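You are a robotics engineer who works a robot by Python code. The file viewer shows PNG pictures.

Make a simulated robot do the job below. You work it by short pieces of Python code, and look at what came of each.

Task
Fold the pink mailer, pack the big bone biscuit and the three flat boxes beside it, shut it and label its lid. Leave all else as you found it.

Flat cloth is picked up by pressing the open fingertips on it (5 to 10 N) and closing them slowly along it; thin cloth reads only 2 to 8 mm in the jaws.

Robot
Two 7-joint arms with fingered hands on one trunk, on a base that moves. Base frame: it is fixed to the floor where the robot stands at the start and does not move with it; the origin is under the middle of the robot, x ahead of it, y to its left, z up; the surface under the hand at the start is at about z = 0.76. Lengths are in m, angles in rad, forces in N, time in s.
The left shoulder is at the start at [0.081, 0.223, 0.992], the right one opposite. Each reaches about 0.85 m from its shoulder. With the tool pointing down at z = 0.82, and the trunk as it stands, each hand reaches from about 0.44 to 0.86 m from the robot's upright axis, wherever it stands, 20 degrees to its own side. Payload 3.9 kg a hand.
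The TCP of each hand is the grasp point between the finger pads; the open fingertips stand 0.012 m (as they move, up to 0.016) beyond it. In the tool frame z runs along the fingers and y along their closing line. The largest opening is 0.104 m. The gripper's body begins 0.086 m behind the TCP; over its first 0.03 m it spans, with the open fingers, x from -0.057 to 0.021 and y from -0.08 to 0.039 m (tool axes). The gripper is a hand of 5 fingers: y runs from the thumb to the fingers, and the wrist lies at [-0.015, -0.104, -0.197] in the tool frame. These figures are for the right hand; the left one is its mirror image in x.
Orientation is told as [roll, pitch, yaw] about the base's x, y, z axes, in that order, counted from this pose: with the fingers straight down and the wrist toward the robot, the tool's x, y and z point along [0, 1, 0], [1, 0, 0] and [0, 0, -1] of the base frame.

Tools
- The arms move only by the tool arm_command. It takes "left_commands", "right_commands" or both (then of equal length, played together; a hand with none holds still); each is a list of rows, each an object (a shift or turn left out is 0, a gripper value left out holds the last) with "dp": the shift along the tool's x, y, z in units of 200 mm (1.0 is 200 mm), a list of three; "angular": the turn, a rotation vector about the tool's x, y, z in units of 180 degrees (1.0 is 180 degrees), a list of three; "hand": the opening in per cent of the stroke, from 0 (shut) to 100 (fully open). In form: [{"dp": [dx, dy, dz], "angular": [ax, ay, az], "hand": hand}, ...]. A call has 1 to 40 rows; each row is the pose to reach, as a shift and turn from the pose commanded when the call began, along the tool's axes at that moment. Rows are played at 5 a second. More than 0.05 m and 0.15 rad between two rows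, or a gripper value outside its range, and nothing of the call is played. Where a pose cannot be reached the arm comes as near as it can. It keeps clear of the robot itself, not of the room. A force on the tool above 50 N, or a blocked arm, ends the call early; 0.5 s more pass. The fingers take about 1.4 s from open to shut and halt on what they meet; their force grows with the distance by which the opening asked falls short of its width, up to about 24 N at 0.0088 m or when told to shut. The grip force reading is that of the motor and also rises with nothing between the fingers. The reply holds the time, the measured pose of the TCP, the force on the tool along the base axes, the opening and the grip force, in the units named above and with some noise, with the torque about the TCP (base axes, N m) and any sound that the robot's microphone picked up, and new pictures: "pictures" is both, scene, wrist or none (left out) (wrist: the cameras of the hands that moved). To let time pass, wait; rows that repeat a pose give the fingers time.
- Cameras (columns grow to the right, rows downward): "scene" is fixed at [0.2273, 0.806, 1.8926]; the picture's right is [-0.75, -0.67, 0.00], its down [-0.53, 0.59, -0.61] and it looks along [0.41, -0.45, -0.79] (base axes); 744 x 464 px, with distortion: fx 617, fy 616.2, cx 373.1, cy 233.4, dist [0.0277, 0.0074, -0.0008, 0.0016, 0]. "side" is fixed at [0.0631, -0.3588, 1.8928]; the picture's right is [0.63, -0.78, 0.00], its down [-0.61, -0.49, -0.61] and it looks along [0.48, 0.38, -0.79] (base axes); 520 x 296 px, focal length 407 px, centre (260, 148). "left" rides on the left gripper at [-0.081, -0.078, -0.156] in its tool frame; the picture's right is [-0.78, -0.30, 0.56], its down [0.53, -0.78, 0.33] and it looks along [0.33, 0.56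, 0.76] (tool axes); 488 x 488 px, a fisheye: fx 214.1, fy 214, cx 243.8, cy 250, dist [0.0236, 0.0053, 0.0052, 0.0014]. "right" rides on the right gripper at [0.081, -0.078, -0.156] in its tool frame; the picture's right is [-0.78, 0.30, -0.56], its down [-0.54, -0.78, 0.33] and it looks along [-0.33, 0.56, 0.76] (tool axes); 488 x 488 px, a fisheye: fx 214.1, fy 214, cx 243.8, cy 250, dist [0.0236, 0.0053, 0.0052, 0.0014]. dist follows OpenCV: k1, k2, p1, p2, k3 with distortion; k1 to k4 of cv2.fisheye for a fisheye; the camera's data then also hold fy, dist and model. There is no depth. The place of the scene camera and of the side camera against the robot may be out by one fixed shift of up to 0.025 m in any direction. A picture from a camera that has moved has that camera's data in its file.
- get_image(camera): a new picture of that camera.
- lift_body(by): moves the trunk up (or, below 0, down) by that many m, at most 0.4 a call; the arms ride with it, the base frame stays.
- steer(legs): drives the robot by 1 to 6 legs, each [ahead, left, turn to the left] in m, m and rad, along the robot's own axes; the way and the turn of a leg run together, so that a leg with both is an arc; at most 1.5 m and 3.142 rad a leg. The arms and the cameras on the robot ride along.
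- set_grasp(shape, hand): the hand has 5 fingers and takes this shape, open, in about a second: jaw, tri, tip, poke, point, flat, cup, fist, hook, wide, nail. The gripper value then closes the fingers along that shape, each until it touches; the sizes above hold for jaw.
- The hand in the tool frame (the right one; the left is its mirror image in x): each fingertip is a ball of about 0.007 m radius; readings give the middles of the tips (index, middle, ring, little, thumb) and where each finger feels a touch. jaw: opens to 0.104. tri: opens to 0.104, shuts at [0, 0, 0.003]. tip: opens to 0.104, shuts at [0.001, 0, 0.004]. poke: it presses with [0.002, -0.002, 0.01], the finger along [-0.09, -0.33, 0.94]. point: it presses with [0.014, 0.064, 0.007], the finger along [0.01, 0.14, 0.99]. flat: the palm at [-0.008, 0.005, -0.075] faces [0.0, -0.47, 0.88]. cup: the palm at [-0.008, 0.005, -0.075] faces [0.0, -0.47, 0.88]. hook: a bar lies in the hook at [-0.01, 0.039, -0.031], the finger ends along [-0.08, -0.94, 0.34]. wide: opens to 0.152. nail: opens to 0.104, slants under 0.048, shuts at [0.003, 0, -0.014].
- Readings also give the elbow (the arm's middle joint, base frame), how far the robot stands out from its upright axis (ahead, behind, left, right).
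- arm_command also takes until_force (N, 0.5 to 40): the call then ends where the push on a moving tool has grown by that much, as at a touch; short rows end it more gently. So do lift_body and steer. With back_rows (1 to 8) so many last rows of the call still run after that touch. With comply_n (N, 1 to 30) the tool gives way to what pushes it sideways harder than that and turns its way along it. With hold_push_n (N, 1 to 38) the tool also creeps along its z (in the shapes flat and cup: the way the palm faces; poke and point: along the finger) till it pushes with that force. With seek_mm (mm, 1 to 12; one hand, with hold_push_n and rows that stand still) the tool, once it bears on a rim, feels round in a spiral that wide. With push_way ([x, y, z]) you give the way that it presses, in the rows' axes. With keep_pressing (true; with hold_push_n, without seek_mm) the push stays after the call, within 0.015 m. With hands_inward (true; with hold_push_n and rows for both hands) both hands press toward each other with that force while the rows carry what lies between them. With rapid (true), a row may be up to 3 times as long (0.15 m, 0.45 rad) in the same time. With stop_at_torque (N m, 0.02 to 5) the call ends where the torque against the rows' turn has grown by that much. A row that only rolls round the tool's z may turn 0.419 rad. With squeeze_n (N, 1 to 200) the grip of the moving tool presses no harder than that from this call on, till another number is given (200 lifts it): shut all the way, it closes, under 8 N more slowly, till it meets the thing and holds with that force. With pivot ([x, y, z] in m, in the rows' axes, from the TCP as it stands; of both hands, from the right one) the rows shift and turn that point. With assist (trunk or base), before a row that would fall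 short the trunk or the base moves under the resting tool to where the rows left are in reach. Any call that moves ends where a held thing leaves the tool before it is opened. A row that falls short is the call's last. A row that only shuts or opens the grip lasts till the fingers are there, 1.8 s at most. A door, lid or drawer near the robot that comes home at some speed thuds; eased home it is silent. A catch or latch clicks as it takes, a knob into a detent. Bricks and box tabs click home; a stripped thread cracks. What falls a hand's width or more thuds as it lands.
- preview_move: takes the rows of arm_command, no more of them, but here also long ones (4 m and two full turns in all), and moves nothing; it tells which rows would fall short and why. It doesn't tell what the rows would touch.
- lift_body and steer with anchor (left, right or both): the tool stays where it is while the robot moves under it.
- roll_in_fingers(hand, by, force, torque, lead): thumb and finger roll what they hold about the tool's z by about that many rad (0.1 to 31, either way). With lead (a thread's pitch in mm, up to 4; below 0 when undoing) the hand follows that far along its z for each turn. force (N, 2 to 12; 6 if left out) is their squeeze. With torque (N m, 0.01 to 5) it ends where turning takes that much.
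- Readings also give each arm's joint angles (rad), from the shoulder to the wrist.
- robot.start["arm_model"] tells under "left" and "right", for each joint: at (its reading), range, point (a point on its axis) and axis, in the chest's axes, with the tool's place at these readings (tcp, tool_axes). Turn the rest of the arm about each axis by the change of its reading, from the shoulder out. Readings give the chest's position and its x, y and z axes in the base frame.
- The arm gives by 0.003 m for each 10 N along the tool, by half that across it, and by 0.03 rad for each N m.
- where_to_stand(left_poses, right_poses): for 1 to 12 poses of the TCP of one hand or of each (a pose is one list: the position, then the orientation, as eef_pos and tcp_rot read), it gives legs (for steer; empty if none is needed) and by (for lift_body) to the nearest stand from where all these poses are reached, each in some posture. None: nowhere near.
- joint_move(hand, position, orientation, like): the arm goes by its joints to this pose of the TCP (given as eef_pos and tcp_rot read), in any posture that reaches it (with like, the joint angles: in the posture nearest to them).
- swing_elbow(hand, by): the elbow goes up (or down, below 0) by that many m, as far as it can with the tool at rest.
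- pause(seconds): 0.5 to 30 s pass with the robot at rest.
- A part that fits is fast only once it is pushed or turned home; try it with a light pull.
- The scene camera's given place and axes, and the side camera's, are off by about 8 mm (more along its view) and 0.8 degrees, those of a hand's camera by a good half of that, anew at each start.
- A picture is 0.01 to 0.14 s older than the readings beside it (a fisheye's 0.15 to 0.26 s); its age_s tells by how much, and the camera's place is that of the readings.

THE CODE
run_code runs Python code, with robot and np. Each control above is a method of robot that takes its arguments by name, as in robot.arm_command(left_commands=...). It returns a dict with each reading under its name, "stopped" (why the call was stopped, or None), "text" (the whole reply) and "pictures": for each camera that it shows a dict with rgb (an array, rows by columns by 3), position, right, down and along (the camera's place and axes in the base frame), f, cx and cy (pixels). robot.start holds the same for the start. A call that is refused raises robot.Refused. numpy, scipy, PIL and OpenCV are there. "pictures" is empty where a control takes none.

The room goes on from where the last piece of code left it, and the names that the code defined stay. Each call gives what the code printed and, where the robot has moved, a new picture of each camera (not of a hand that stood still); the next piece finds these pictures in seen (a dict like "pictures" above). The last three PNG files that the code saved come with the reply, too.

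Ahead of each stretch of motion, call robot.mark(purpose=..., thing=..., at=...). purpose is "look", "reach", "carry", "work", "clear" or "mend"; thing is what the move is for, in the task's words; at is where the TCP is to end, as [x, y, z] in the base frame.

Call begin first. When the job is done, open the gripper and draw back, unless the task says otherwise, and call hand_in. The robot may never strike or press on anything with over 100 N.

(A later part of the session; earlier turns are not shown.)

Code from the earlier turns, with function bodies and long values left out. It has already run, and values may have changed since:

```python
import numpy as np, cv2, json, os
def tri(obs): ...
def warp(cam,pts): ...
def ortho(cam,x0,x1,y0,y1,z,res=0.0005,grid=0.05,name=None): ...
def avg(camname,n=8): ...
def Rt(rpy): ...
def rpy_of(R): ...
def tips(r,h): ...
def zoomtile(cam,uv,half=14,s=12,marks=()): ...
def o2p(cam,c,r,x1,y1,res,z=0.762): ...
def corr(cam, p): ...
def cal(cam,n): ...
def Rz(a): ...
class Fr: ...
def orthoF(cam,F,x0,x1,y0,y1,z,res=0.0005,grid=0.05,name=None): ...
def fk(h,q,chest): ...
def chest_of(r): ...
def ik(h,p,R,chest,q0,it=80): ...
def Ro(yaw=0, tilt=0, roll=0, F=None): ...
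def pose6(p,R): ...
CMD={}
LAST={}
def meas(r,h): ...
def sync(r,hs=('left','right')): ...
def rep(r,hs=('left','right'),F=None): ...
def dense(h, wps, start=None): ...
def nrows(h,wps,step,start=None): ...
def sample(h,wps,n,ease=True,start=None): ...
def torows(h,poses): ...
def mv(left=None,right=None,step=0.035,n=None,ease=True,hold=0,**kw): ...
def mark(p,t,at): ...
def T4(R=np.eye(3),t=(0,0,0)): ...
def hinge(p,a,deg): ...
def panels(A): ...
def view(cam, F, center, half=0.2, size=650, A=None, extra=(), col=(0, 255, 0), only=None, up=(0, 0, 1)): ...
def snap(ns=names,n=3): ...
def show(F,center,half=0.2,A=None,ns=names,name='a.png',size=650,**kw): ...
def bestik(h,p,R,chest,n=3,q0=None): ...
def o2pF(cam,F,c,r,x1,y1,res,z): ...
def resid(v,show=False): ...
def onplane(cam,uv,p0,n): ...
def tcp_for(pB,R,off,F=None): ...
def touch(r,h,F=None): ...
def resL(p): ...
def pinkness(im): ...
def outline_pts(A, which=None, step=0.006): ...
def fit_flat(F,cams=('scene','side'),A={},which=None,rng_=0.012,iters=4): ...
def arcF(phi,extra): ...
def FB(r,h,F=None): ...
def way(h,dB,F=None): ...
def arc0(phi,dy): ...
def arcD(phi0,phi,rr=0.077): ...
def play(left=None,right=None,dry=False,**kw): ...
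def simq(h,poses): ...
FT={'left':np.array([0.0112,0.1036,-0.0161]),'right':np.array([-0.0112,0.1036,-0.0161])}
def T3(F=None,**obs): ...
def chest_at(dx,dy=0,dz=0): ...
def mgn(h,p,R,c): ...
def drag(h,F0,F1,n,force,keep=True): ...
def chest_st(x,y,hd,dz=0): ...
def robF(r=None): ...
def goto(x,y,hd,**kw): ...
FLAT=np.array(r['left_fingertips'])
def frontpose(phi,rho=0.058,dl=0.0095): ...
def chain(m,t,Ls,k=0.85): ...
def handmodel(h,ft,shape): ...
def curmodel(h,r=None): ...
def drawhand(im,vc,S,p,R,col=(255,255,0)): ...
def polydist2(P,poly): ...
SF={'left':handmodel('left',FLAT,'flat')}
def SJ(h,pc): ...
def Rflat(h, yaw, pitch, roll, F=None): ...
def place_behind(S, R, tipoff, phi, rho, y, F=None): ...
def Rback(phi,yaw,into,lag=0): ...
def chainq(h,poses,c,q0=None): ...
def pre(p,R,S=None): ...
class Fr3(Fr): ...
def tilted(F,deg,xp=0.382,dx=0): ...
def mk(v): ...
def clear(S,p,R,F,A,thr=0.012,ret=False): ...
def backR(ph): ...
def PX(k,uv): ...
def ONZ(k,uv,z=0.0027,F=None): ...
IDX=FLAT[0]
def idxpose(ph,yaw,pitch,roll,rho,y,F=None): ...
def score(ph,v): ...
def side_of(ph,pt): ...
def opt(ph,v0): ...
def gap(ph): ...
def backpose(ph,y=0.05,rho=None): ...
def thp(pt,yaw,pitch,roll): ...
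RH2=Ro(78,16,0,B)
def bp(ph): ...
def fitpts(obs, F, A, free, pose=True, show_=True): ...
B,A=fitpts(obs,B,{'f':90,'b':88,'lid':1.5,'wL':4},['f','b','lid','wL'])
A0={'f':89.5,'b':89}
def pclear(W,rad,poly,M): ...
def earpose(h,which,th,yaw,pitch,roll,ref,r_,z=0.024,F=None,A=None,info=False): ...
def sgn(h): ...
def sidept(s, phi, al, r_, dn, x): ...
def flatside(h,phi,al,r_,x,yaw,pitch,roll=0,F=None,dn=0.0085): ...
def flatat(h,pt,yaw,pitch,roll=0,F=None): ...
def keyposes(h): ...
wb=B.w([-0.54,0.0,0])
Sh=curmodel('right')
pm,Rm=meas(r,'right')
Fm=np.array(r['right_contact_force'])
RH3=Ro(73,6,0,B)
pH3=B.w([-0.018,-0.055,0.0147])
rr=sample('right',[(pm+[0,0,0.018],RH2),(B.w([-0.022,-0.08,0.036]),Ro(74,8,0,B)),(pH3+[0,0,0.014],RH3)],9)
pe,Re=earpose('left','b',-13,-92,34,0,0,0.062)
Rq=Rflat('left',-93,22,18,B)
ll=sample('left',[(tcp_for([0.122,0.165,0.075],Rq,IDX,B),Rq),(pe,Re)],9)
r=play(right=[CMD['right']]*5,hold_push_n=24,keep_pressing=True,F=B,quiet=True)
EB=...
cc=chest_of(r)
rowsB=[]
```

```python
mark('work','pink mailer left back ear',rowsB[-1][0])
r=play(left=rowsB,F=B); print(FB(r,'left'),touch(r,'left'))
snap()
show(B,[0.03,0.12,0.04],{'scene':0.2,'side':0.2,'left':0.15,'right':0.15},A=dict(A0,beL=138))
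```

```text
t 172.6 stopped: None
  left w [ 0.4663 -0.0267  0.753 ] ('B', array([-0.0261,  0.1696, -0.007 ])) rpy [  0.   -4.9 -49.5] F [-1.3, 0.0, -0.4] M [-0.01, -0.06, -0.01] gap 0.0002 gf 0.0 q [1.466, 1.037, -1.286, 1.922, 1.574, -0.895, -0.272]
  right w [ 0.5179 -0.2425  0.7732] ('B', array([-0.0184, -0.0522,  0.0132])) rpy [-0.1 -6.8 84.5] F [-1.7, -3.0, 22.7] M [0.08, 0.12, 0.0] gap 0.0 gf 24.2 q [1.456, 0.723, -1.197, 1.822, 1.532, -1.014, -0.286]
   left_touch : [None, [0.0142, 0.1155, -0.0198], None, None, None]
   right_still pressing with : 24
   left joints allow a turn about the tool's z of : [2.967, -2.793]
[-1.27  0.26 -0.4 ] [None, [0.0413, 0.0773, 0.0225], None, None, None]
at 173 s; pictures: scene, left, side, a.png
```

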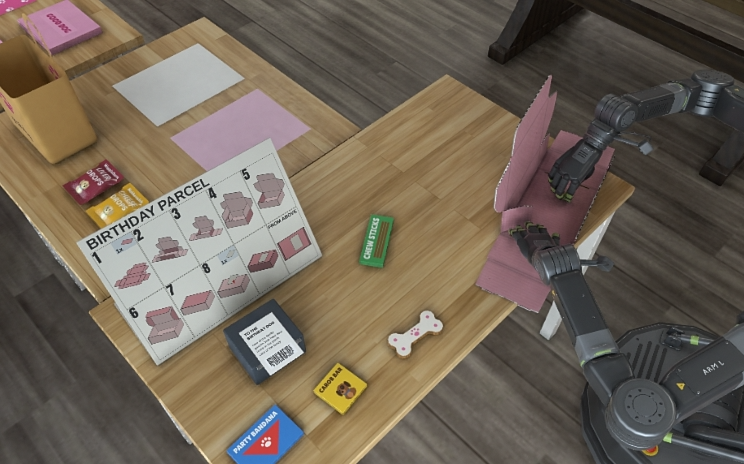

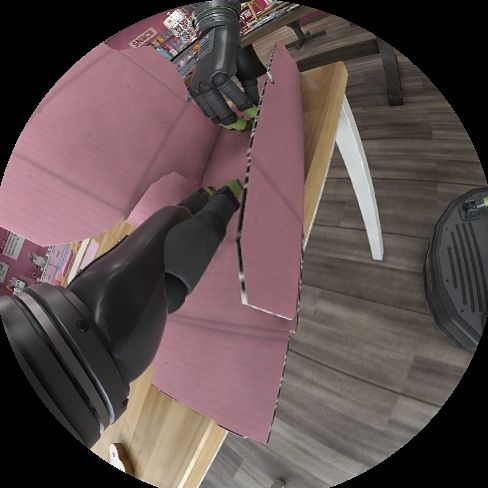

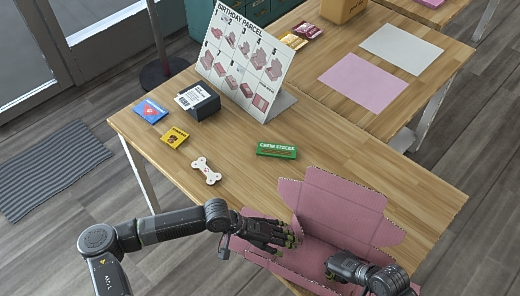

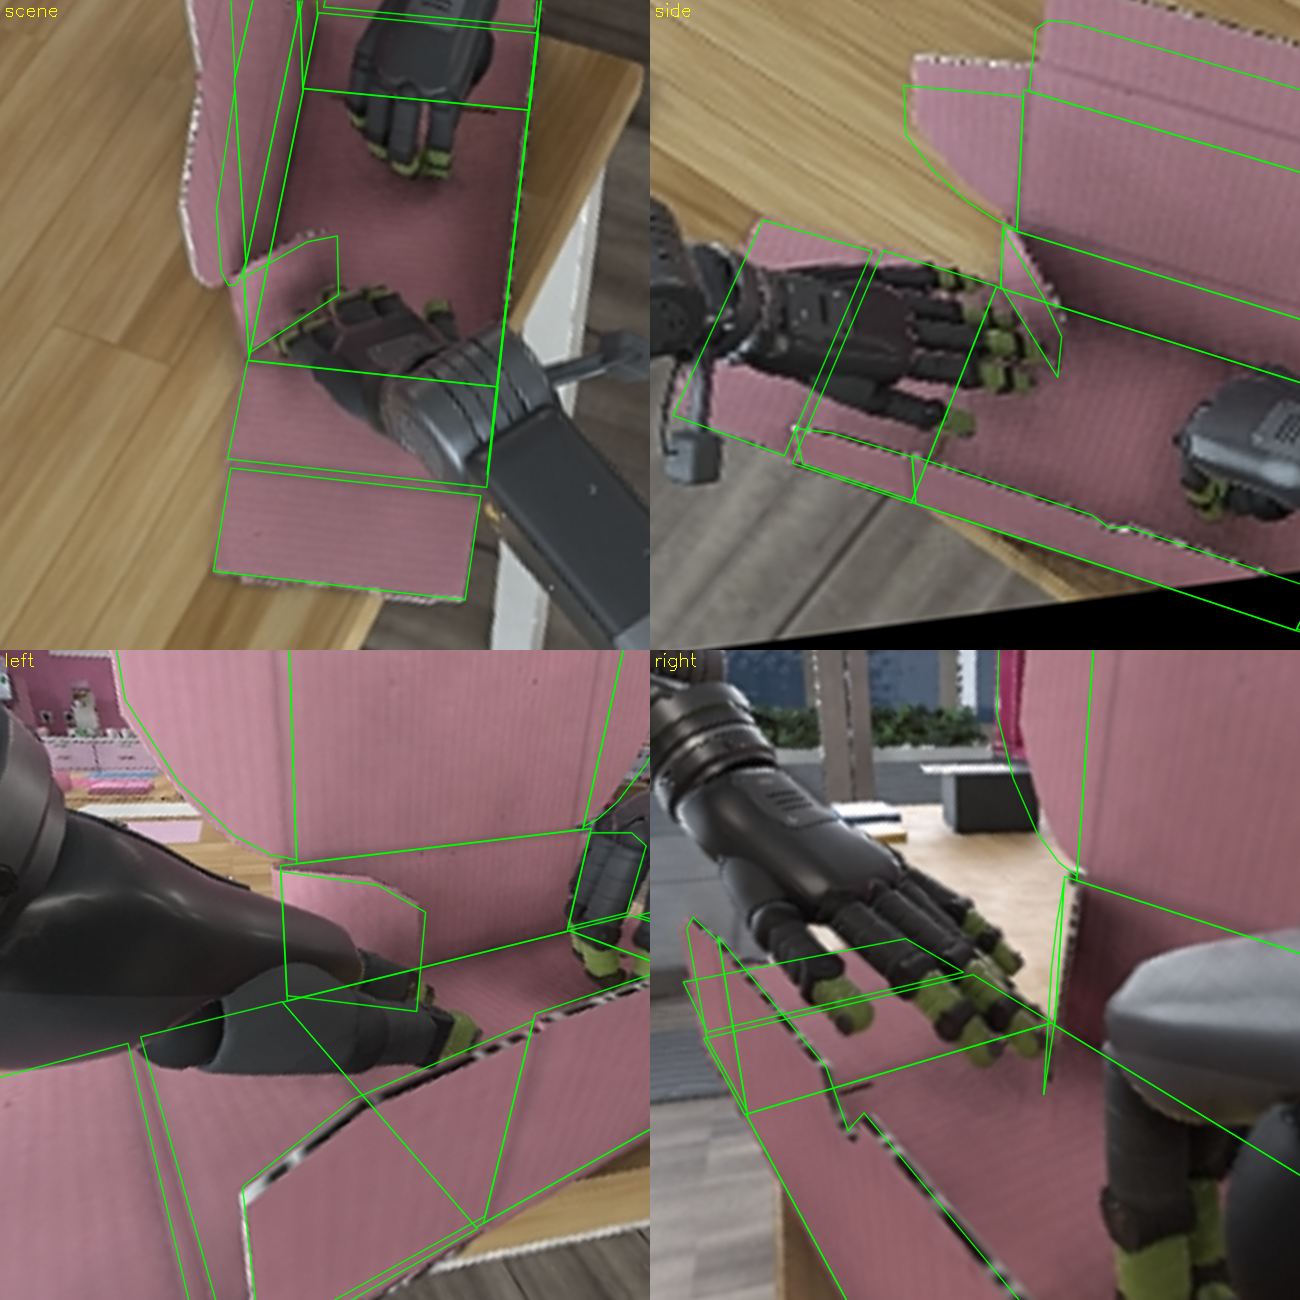

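```python
EF=[(-12,-77,2,0.060),(0,-78,2,0.060),(15,-80,2,0.061),(30,-82,2,0.063),(45,-85,2,0.070),(60,-88,1,0.056),(75,-92,1,0.057),(90,-96,1,0.058),(105,-102,1,0.059),(120,-107,1,0.060),(130,-110,1,0.060),(138,-112,1,0.060)]
rowsF=[]
for t,y,ref,rr_ in EF:
    p,R,tx=earpose('left','f',t,y,33,0,ref,rr_,z=0.023 if ref==2 else 0.021,A=dict(A0,beL=96),info=True); rowsF.append((p,R)); print(t,tx,mgn('left',p,R,cc),B.l(p+R@FT['left']).round(3))
via=[flatat('left',[0.018,0.135,0.022],-68,33),flatat('left',[0.0,0.195,0.026],-76,33),flatat('left',[-0.04,0.222,0.028],-78,33),flatat('left',[-0.105,0.218,0.028],-78,33),flatat('left',[-0.128,0.195,0.024],-77,33),rowsF[0]]
tr=sample('left',via,13)
for w in tr: print(B.l(w[0]+w[1]@FT['left']).round(3),clear(SF['left'],w[0],w[1],B,dict(A0,beL=100),0.012))
play(left=tr+rowsF[1:],dry=True);
```

```text
-12 ring r0.060 z0.022 dl0.009 | oL:ring+21 0.37/0.96 [-0.12   0.164  0.02 ]
0 ring r0.060 z0.022 dl0.009 | oL:ring+14 0.43/0.94 [-0.108  0.168  0.02 ]
15 ring r0.061 z0.021 dl0.009 | oL:ring+13 0.52/0.92 [-0.092  0.17   0.02 ]
30 ring r0.063 z0.021 dl0.009 | oL:mid+9 0.61/0.91 [-0.076  0.168  0.02 ]
45 ring r0.070 z0.021 dl0.009 | oL:mid+9 0.69/0.90 [-0.057  0.166  0.02 ]
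60 ring r0.080 z0.022 dl0.011 | oL:mid+11 0.63/0.90 [-0.035  0.157  0.021]
75 mid r0.057 z0.019 dl0.009 | oL:mid+11 0.59/0.90 [-0.026  0.143  0.021]
90 mid r0.058 z0.019 dl0.009 | oL:mid+11 0.55/0.90 [-0.021  0.129  0.021]
105 mid r0.059 z0.019 dl0.009 | beL:ring-5 0.51/0.90 [-0.019  0.113  0.021]
120 mid r0.060 z0.019 dl0.009 | beL:lit-8 0.48/0.91 [-0.022  0.098  0.021]
130 mid r0.060 z0.019 dl0.009 | beL:lit-9 0.46/0.91 [-0.027  0.088  0.021]
138 idx r0.035 z0.024 dl0.011 | beL:lit-8 0.45/0.92 [-0.03   0.083  0.021]
[0.03  0.097 0.021] base:mid+11 beL:ring-9
[0.023 0.12  0.022] base:mid+11 beL:mid+1 oL:mid+11
[0.016 0.143 0.022] oL:mid+12
[0.011 0.168 0.024] 
[0.003 0.19  0.026] 
[-0.012  0.208  0.027] 
[-0.037  0.221  0.028] 
[-0.063  0.224  0.028] 
[-0.09   0.222  0.028] 
[-0.112  0.215  0.028] 
[-0.128  0.196  0.024] 
[-0.126  0.176  0.021] 
[-0.12   0.164  0.02 ] feL:lit+2
PREVIEW 24 rows: every row is in reach
left fingertips at the last pose, as now bent (base frame): [[0.458, -0.098, 0.785], [0.477, -0.113, 0.782], [0.501, -0.105, 0.781], [0.528, -0.088, 0.796], [0.438, -0.052, 0.804]]
at 173 s; pictures: scene, side
```

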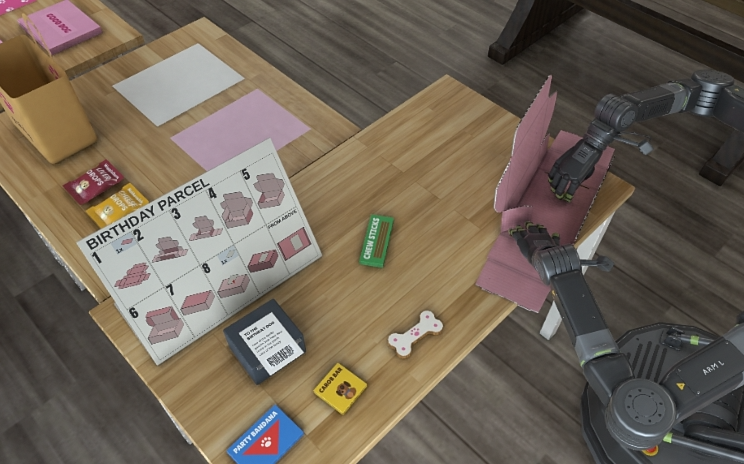

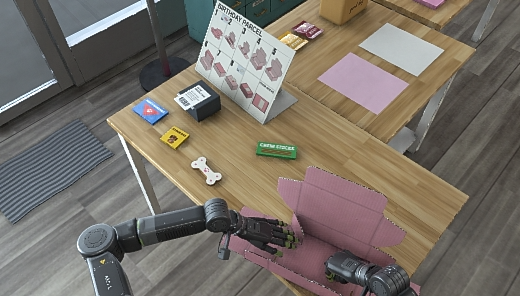

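```python
EF=[(-12,-77,2,0.060),(0,-78,2,0.060),(15,-80,2,0.061),(30,-82,2,0.063),(45,-85,2,0.068),(60,-89,1,0.056),(75,-93,1,0.057),(90,-98,1,0.057),(105,-104,1,0.058),(120,-110,1,0.058),(130,-114,1,0.058),(138,-117,1,0.058)]
rowsF=[earpose('left','f',t,y,33,0,ref,rr_,z=0.023 if ref==2 else 0.021) for t,y,ref,rr_ in EF]
print(mgn('left',*rowsF[-1],cc))
mark('reach','pink mailer left front ear',rowsF[0][0])
r=play(left=tr,F=B,quiet=True); print(r['stopped'],FB(r,'left'),touch(r,'left'),B.l(tips(r,'left')).round(3))
if not r['stopped'] and np.linalg.norm(r['left_contact_force'])<2.5:
    mark('work','pink mailer left front ear',rowsF[-1][0])
    r=play(left=rowsF[1:],F=B); print(FB(r,'left'),touch(r,'left'))
snap()
show(B,[0.0,0.12,0.04],{'scene':0.2,'side':0.2,'left':0.15,'right':0.15},A=dict(A0,beL=118,feL=138))
```

```text
0.41/0.92
None [0.24 0.16 0.  ] None [[-0.144  0.169  0.023]
 [-0.12   0.164  0.021]
 [-0.102  0.18   0.02 ]
 [-0.084  0.205  0.035]
 [-0.182  0.203  0.044]]
t 178.4 stopped: None
  left w [ 0.4931 -0.0092  0.754 ] ('B', array([ 0.0036,  0.1814, -0.006 ])) rpy [   0.6   -4.8 -105.5] F [0.1, 1.2, 0.1] M [-0.11, 0.01, 0.03] gap 0.0002 gf 0.2 q [1.529, 0.679, -1.222, 1.253, 2.033, -1.593, -1.487]
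  right w [ 0.517  -0.2421  0.7723] ('B', array([-0.0192, -0.0516,  0.0123])) rpy [-0.1 -6.9 84.6] F [-2.9, -3.7, 23.3] M [0.01, 0.13, 0.0] gap 0.0 gf 24.2 q [1.452, 0.721, -1.197, 1.82, 1.531, -1.012, -0.286]
   left_touch : [None, [0.0069, 0.113, -0.0172], None, [0.0583, 0.0817, -0.0349], None]
   right_still pressing with : 24
   left joints allow a turn about the tool's z of : [1.745, -4.189]
[0.34 1.16 0.1 ] [None, [-0.0408, 0.0792, 0.0206], None, [0.0197, 0.0852, 0.0361], None]
at 179 s; pictures: scene, left, side, a.png
```

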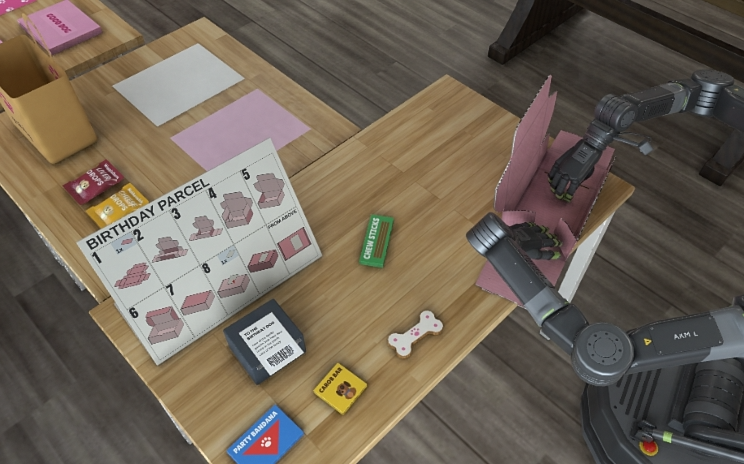

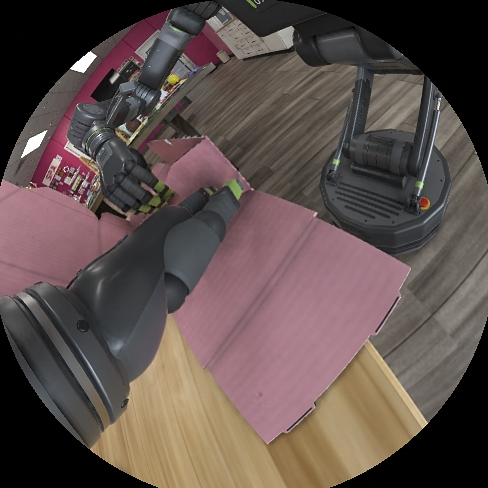

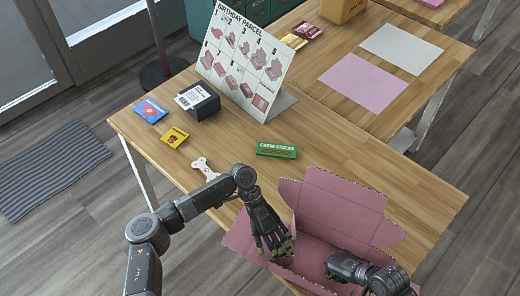

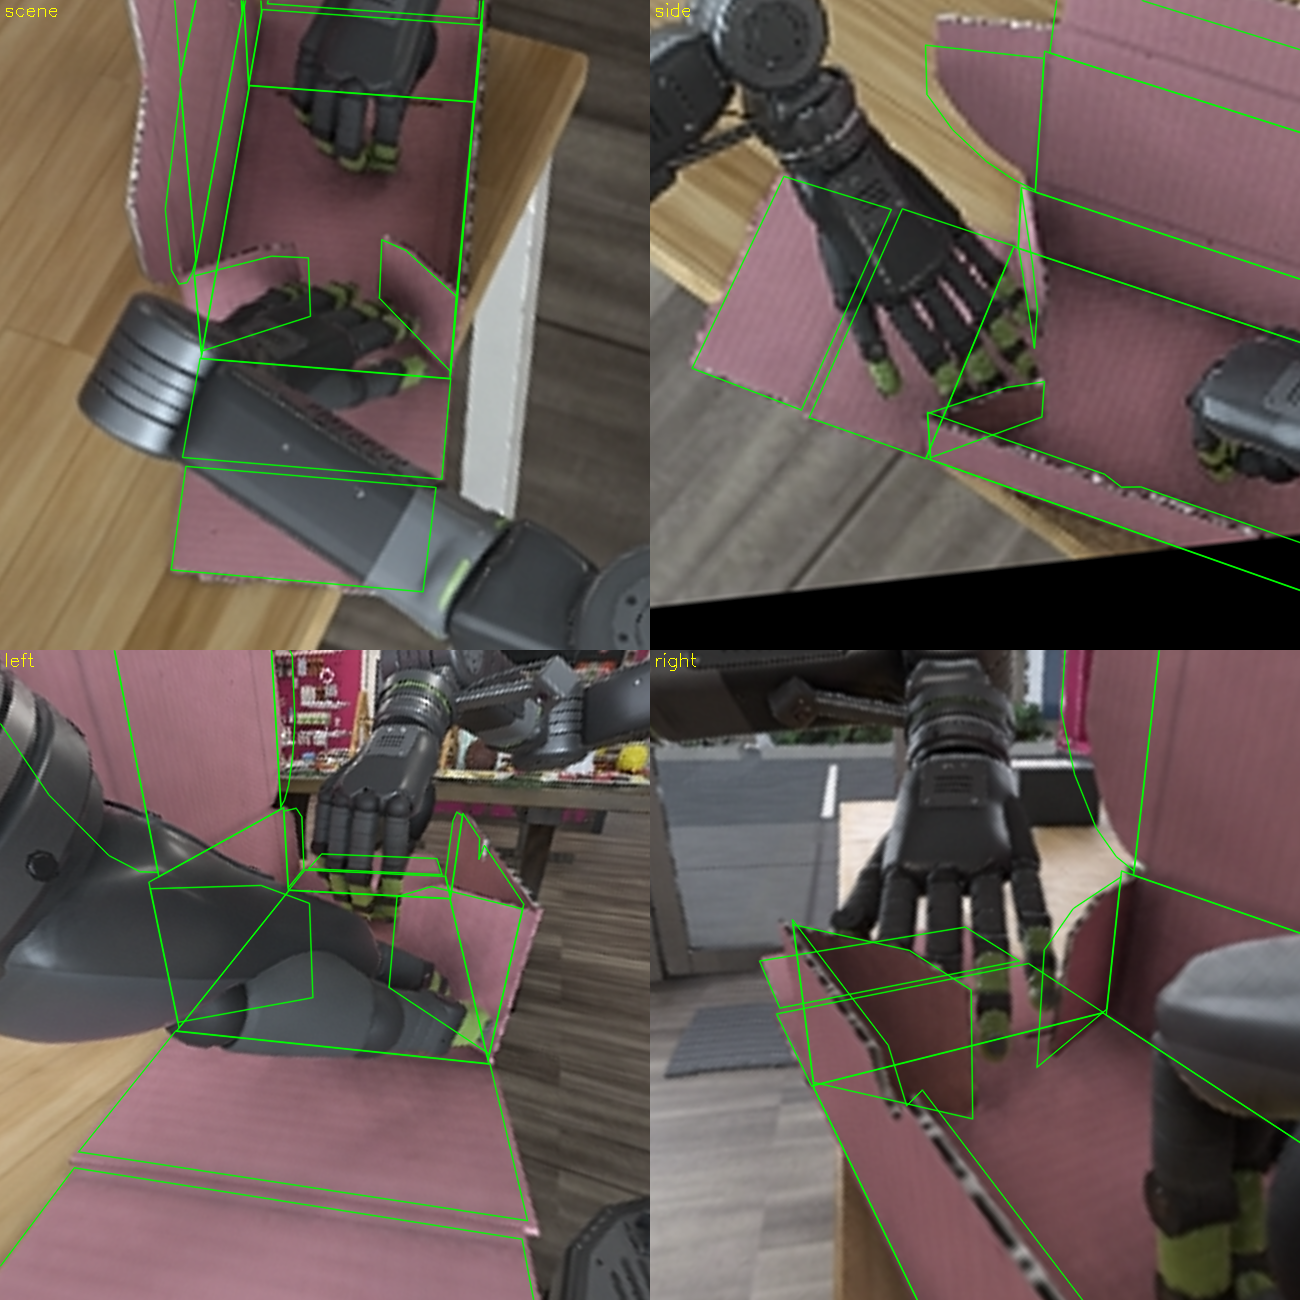

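```python
A0=dict(A0,beL=96,feL=96)
pU=flatat('left',[-0.064,0.224,-0.021],-60,12)
via=[flatat('left',[-0.022,0.145,0.026],-105,32),flatat('left',[-0.065,0.20,0.036],-82,25),flatat('left',[-0.116,0.225,0.018],-66,17),flatat('left',[-0.118,0.24,-0.012],-61,13),flatat('left',[-0.10,0.24,-0.023],-60,12),pU]
tr=sample('left',via,16)
for w in tr: print(B.l(w[0]+w[1]@FT['left']).round(3),clear(SF['left'],w[0],w[1],B,A0,0.012))
print(B.l(pU[0]+FLAT@pU[1].T).round(3))
play(left=tr,dry=True);
```

```text
[-0.028  0.1    0.022] feL:mid-9 beL:lit-9
[-0.023  0.126  0.025] feL:mid+3 beL:ring+6
[-0.022  0.145  0.026] 
[-0.025  0.157  0.028] 
[-0.033  0.17   0.031] 
[-0.043  0.182  0.033] 
[-0.055  0.193  0.035] 
[-0.066  0.201  0.036] 
[-0.083  0.208  0.036] 
[-0.1    0.215  0.031] 
[-0.113  0.221  0.023] 
[-0.118  0.23   0.009] 
[-0.118  0.24  -0.013] 
[-0.095  0.239 -0.023] 
[-0.075  0.23  -0.022] iL:ring+7
[-0.064  0.224 -0.021] iL:ring+1
[[-0.09   0.221 -0.02 ]
 [-0.064  0.224 -0.021]
 [-0.049  0.243 -0.021]
 [-0.042  0.275 -0.019]
 [-0.138  0.247 -0.018]]
PREVIEW 16 rows: every row is in reach
left fingertips at the last pose, as now bent (base frame): [[0.393, 0.013, 0.738], [0.418, 0.021, 0.734], [0.428, 0.041, 0.739], [0.427, 0.075, 0.74], [0.342, 0.029, 0.742]]
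at 179 s; pictures: scene, side
```

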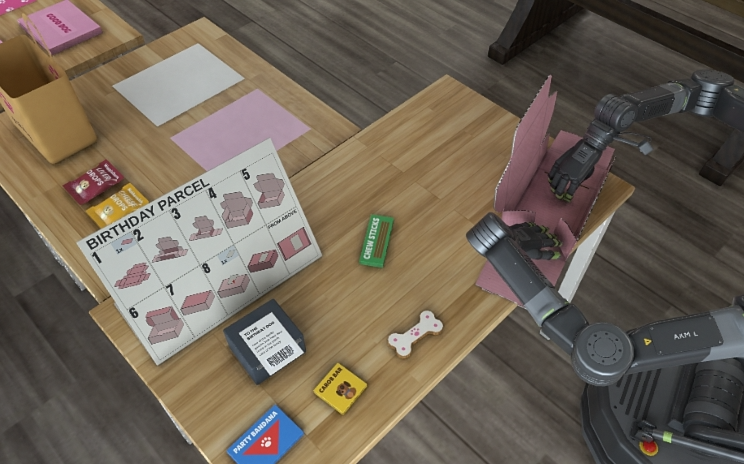

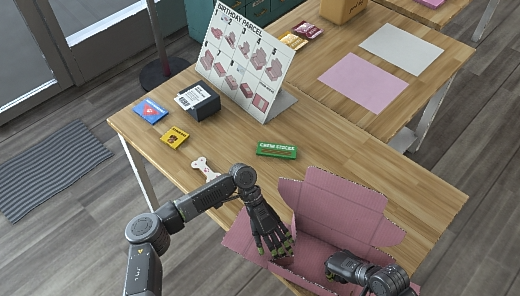

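```python
mark('reach','pink mailer left side panel',pU[0])
r=play(left=tr,F=B); print(FB(r,'left'),touch(r,'left'))
snap()
show(B,[0.0,0.15,0.04],{'scene':0.2,'side':0.2,'left':0.15,'right':0.15},A=A0)
```

```text
t 183.2 stopped: None
  left w [0.3505 0.0761 0.6745] ('B', array([-0.1192,  0.2933, -0.0855])) rpy [  0.1 -25.9 -48.6] F [0.3, 0.1, 0.2] M [-0.01, 0.02, 0.0] gap 0.0958 gf 0.0 q [-0.047, 0.946, 0.173, 1.906, 1.913, -0.99, -1.169]
  right w [ 0.517  -0.242   0.7723] ('B', array([-0.0192, -0.0515,  0.0123])) rpy [-0.3 -6.9 84.5] F [-0.8, -3.2, 23.4] M [0.02, 0.1, 0.01] gap 0.0 gf 23.6 q [1.452, 0.721, -1.199, 1.819, 1.529, -1.011, -0.288]
   right_still pressing with : 24
   left joints allow a turn about the tool's z of : [2.618, -0.524]
[0.31 0.04 0.2 ] None
at 183 s; pictures: scene, left, side, a.png
```

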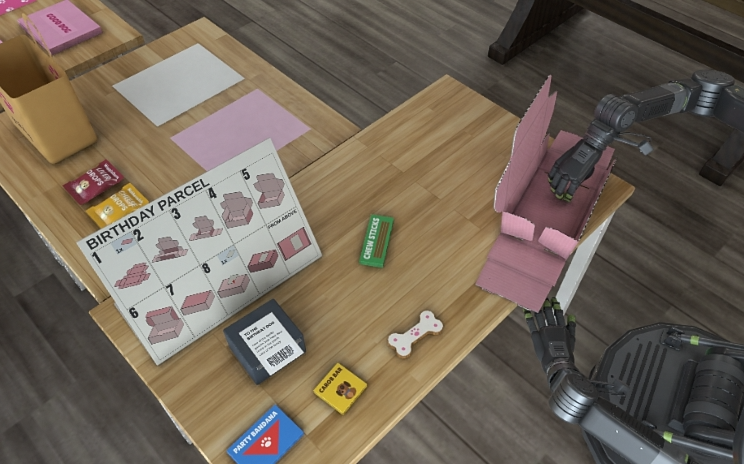

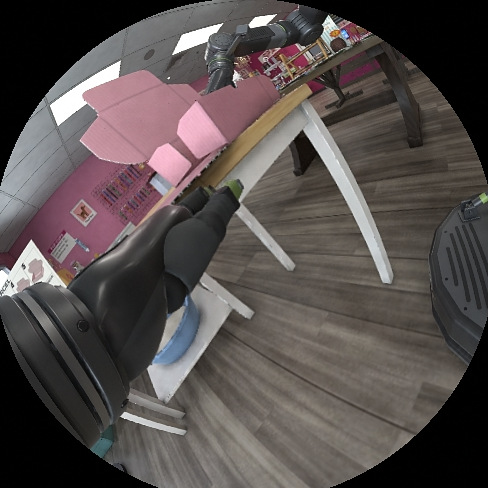

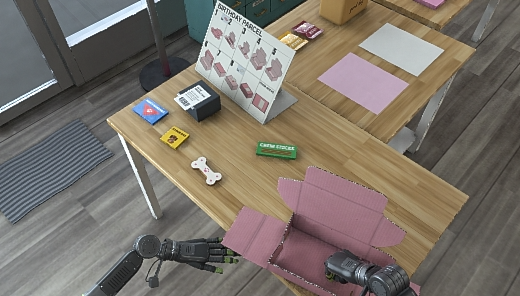

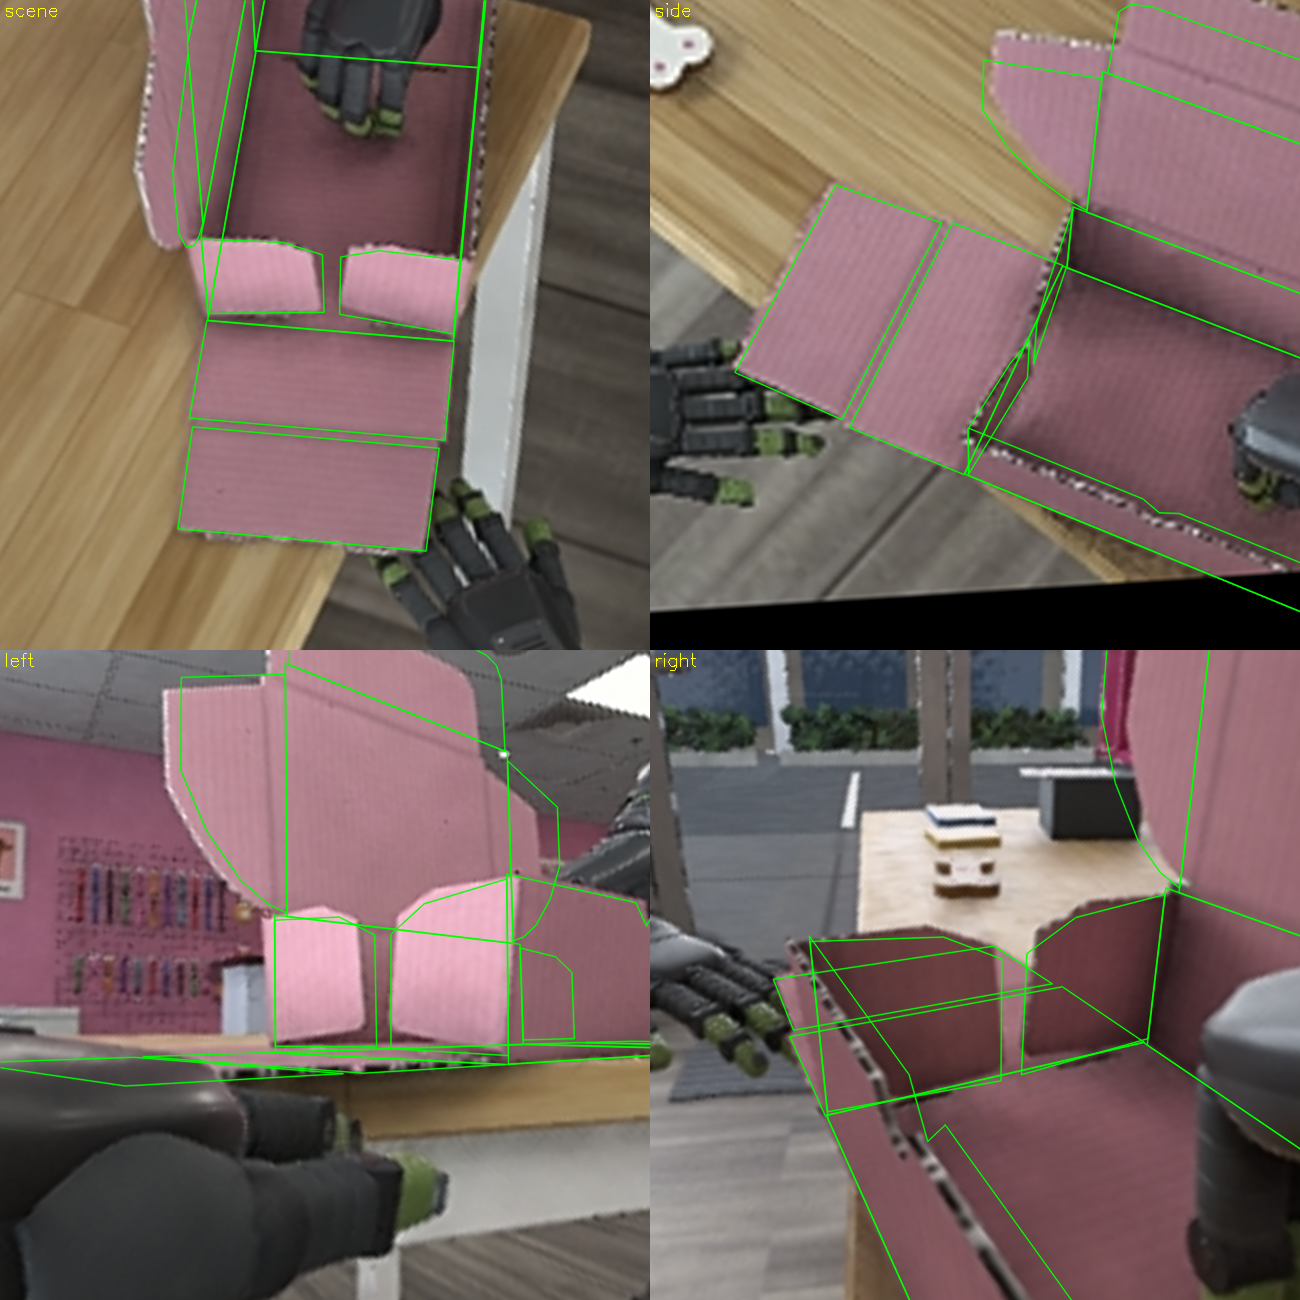

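```python
A0={'f':85,'b':83,'beL':94,'feL':94}
print(r['left_elbow'])
up=[flatat('left',[-0.064,0.223,z],-60,12) for z in (-0.008,0.006,0.02)]+[flatat('left',[-0.058,0.22,0.034],-65,11)]
sch=[(32,0,0.022,-0.048,-71,10),(41,0,0.032,-0.036,-77,10),(50,0,0.040,-0.026,-82,11),(59,0,0.046,-0.018,-86,12),(68,0,0.05,-0.012,-89,13),(77,0,0.052,-0.01,-90,14),(85,0,0.052,-0.01,-90,15),(92,0,0.052,-0.01,-90,16)]
for s_ in sch:
    w=flatside('left',*s_); up.append(w); print(s_,B.l(w[0]+w[1]@FT['left']).round(3),clear(SF['left'],*w,B,dict(A0,oL=s_[0],iL=s_[1]),0.012),mgn('left',*w,cc))
for s_ in [(91,20,0.054,-0.01,-90,19),(91,40,0.055,-0.01,-90,24),(91,60,0.055,-0.01,-90,30),(91,80,0.055,-0.01,-90,37),(91,100,0.055,-0.01,-90,45),(91,120,0.055,-0.01,-90,55)]:
    w=flatside('left',*s_); print(s_,B.l(w[0]+w[1]@FT['left']).round(3),clear(SF['left'],*w,B,dict(A0,oL=s_[0],iL=s_[1]),0.015),mgn('left',*w,cc))
play(left=up,dry=True);
```

```text
[-0.0566, 0.1971, 0.8076]
(32, 0, 0.022, -0.048, -71, 10) [-0.048  0.219  0.05 ] iL:mid+1 0.75/0.83
(41, 0, 0.032, -0.036, -77, 10) [-0.036  0.217  0.07 ] iL:mid+1 0.65/0.83
(50, 0, 0.04, -0.026, -82, 11) [-0.026  0.211  0.091] iL:mid+1 0.55/0.85
(59, 0, 0.046, -0.018, -86, 12) [-0.018  0.199  0.108] iL:mid+1 0.49/0.86
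(68, 0, 0.05, -0.012, -89, 13) [-0.012  0.183  0.122] iL:mid+1 0.46/0.87
(77, 0, 0.052, -0.01, -90, 14) [-0.01   0.163  0.132] iL:mid+1 0.47/0.88
(85, 0, 0.052, -0.01, -90, 15) [-0.01   0.145  0.137] iL:mid+1 0.50/0.88
(92, 0, 0.052, -0.01, -90, 16) [-0.01   0.128  0.138] iL:mid+1 0.52/0.88
(91, 20, 0.054, -0.01, -90, 19) [-0.01  0.11  0.14] iL:mid+1 0.54/0.89
(91, 40, 0.055, -0.01, -90, 24) [-0.01   0.091  0.134] iL:mid+1 0.56/0.91
(91, 60, 0.055, -0.01, -90, 30) [-0.01   0.075  0.12 ] iL:mid+1 0.57/0.92
(91, 80, 0.055, -0.01, -90, 37) [-0.01   0.065  0.103] iL:mid+1 0.57/0.94
(91, 100, 0.055, -0.01, -90, 45) [-0.01   0.061  0.083] iL:mid+1 0.55/0.97
(91, 120, 0.055, -0.01, -90, 55) [-0.01   0.064  0.063] iL:mid+1 0.52/1.00
PREVIEW 12 rows: every row is in reach
left fingertips at the last pose, as now bent (base frame): [[0.467, -0.057, 0.9], [0.492, -0.063, 0.898], [0.512, -0.05, 0.9], [0.528, -0.021, 0.903], [0.431, -0.018, 0.906]]
at 183 s; pictures: scene, side
```

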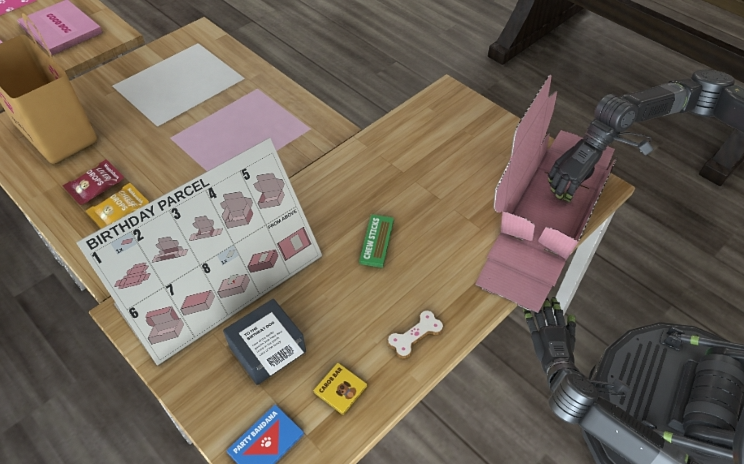

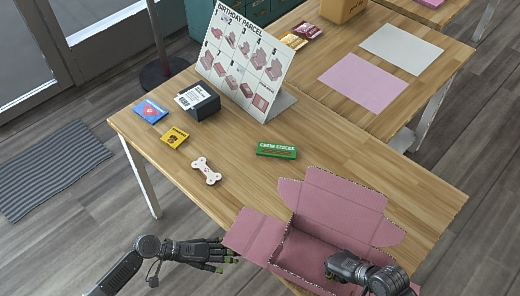

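```python
mark('work','pink mailer left side wall',up[-1][0])
r=play(left=up,F=B); print(FB(r,'left'),touch(r,'left'))
snap()
show(B,[0.0,0.10,0.07],{'scene':0.2,'side':0.2,'left':0.17,'right':0.15},A=dict(A0,oL=90,iL=4))
```

```text
t 186.0 stopped: None
  left w [0.4639 0.0261 0.8407] ('B', array([-0.018 ,  0.2218,  0.0807])) rpy [  0.  -21.9 -78.5] F [-0.2, 0.9, 0.0] M [-0.01, -0.02, 0.04] gap 0.0958 gf 0.0 q [1.103, 0.782, -0.412, 1.513, 1.939, -1.613, -1.007]
  right w [ 0.5171 -0.242   0.7723] ('B', array([-0.0191, -0.0515,  0.0123])) rpy [-0.2 -6.9 84.6] F [-2.9, -1.9, 23.6] M [0.06, 0.07, 0.01] gap 0.0 gf 24.0 q [1.449, 0.721, -1.197, 1.819, 1.531, -1.009, -0.291]
   left_touch : [None, [0.008, 0.1181, -0.025], None, None, None]
   right_still pressing with : 24
   left joints allow a turn about the tool's z of : [2.094, -3.84]
[-0.02  0.92  0.  ] [None, [-0.0099, 0.1215, 0.1479], None, None, None]
at 186 s; pictures: scene, left, side, a.png
```

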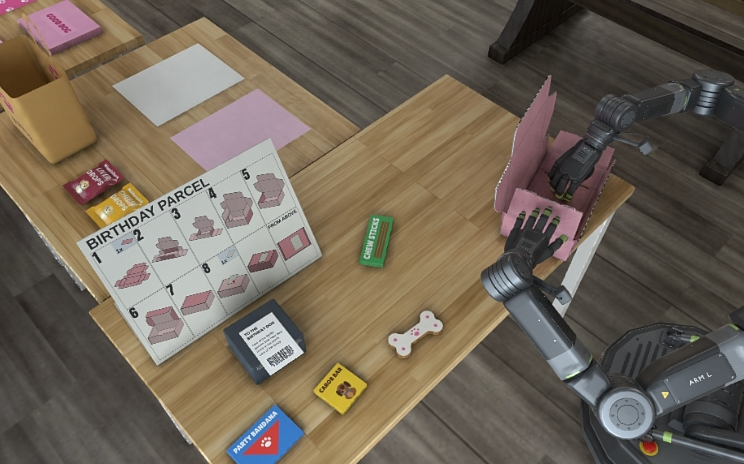

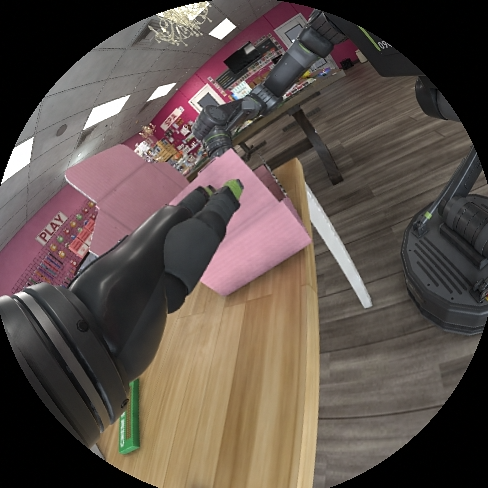

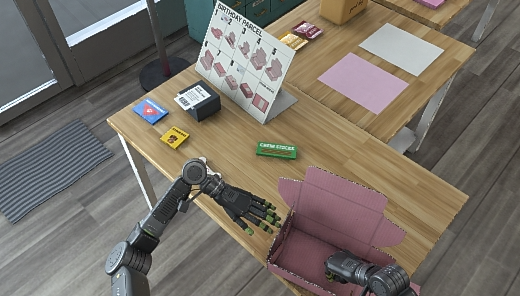

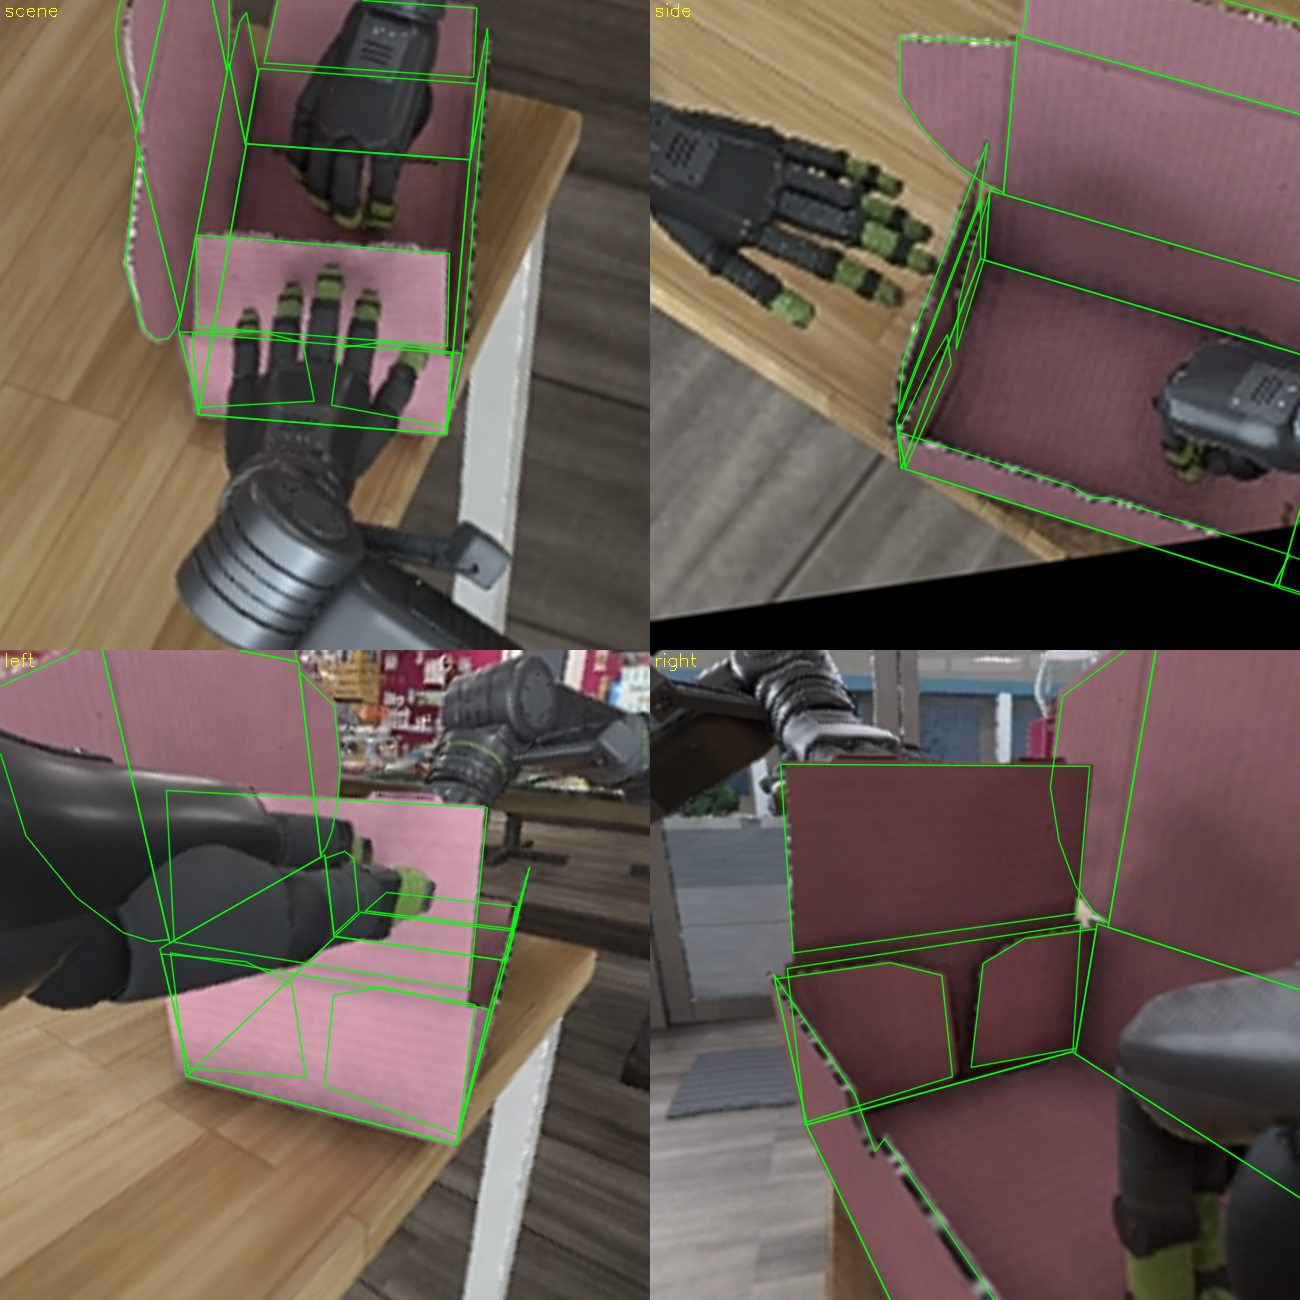

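```python
rl=[flatside('left',*s_) for s_ in [(91,15,0.052,-0.01,-90,18),(91,30,0.053,-0.01,-90,22),(91,45,0.054,-0.01,-90,26),(91,60,0.054,-0.01,-90,30),(91,75,0.054,-0.01,-90,35),(91,90,0.054,-0.01,-90,41)]]
mark('work','pink mailer left inner wall',rl[-1][0])
r=play(left=rl,F=B); print(FB(r,'left'),touch(r,'left'))
snap()
show(B,[0.0,0.10,0.07],{'scene':0.17,'side':0.17,'left':0.15,'right':0.13},A=dict(A0,oL=91,iL=90))
```

```text
t 187.8 stopped: None
  left w [ 0.4712 -0.0284  0.8398] ('B', array([-0.0217,  0.1669,  0.0798])) rpy [  0.1   3.3 -78.6] F [0.5, 0.0, 1.4] M [-0.21, -0.07, 0.02] gap 0.0958 gf 0.0 q [1.361, 0.672, -0.707, 1.662, 1.639, -1.702, -0.696]
  right w [ 0.5171 -0.2421  0.7723] ('B', array([-0.0191, -0.0516,  0.0123])) rpy [-0.2 -7.  84.6] F [-2.9, -1.8, 24.1] M [0.03, 0.12, 0.02] gap 0.0 gf 24.1 q [1.452, 0.723, -1.196, 1.822, 1.531, -1.011, -0.288]
   left_touch : [None, [0.0111, 0.1059, -0.0133], None, None, None]
   right_still pressing with : 24
   left joints allow a turn about the tool's z of : [2.269, -3.84]
[ 0.49 -0.1   1.4 ] [None, [-0.0107, 0.0604, 0.0871], None, None, None]
at 188 s; pictures: scene, left, side, a.png
```

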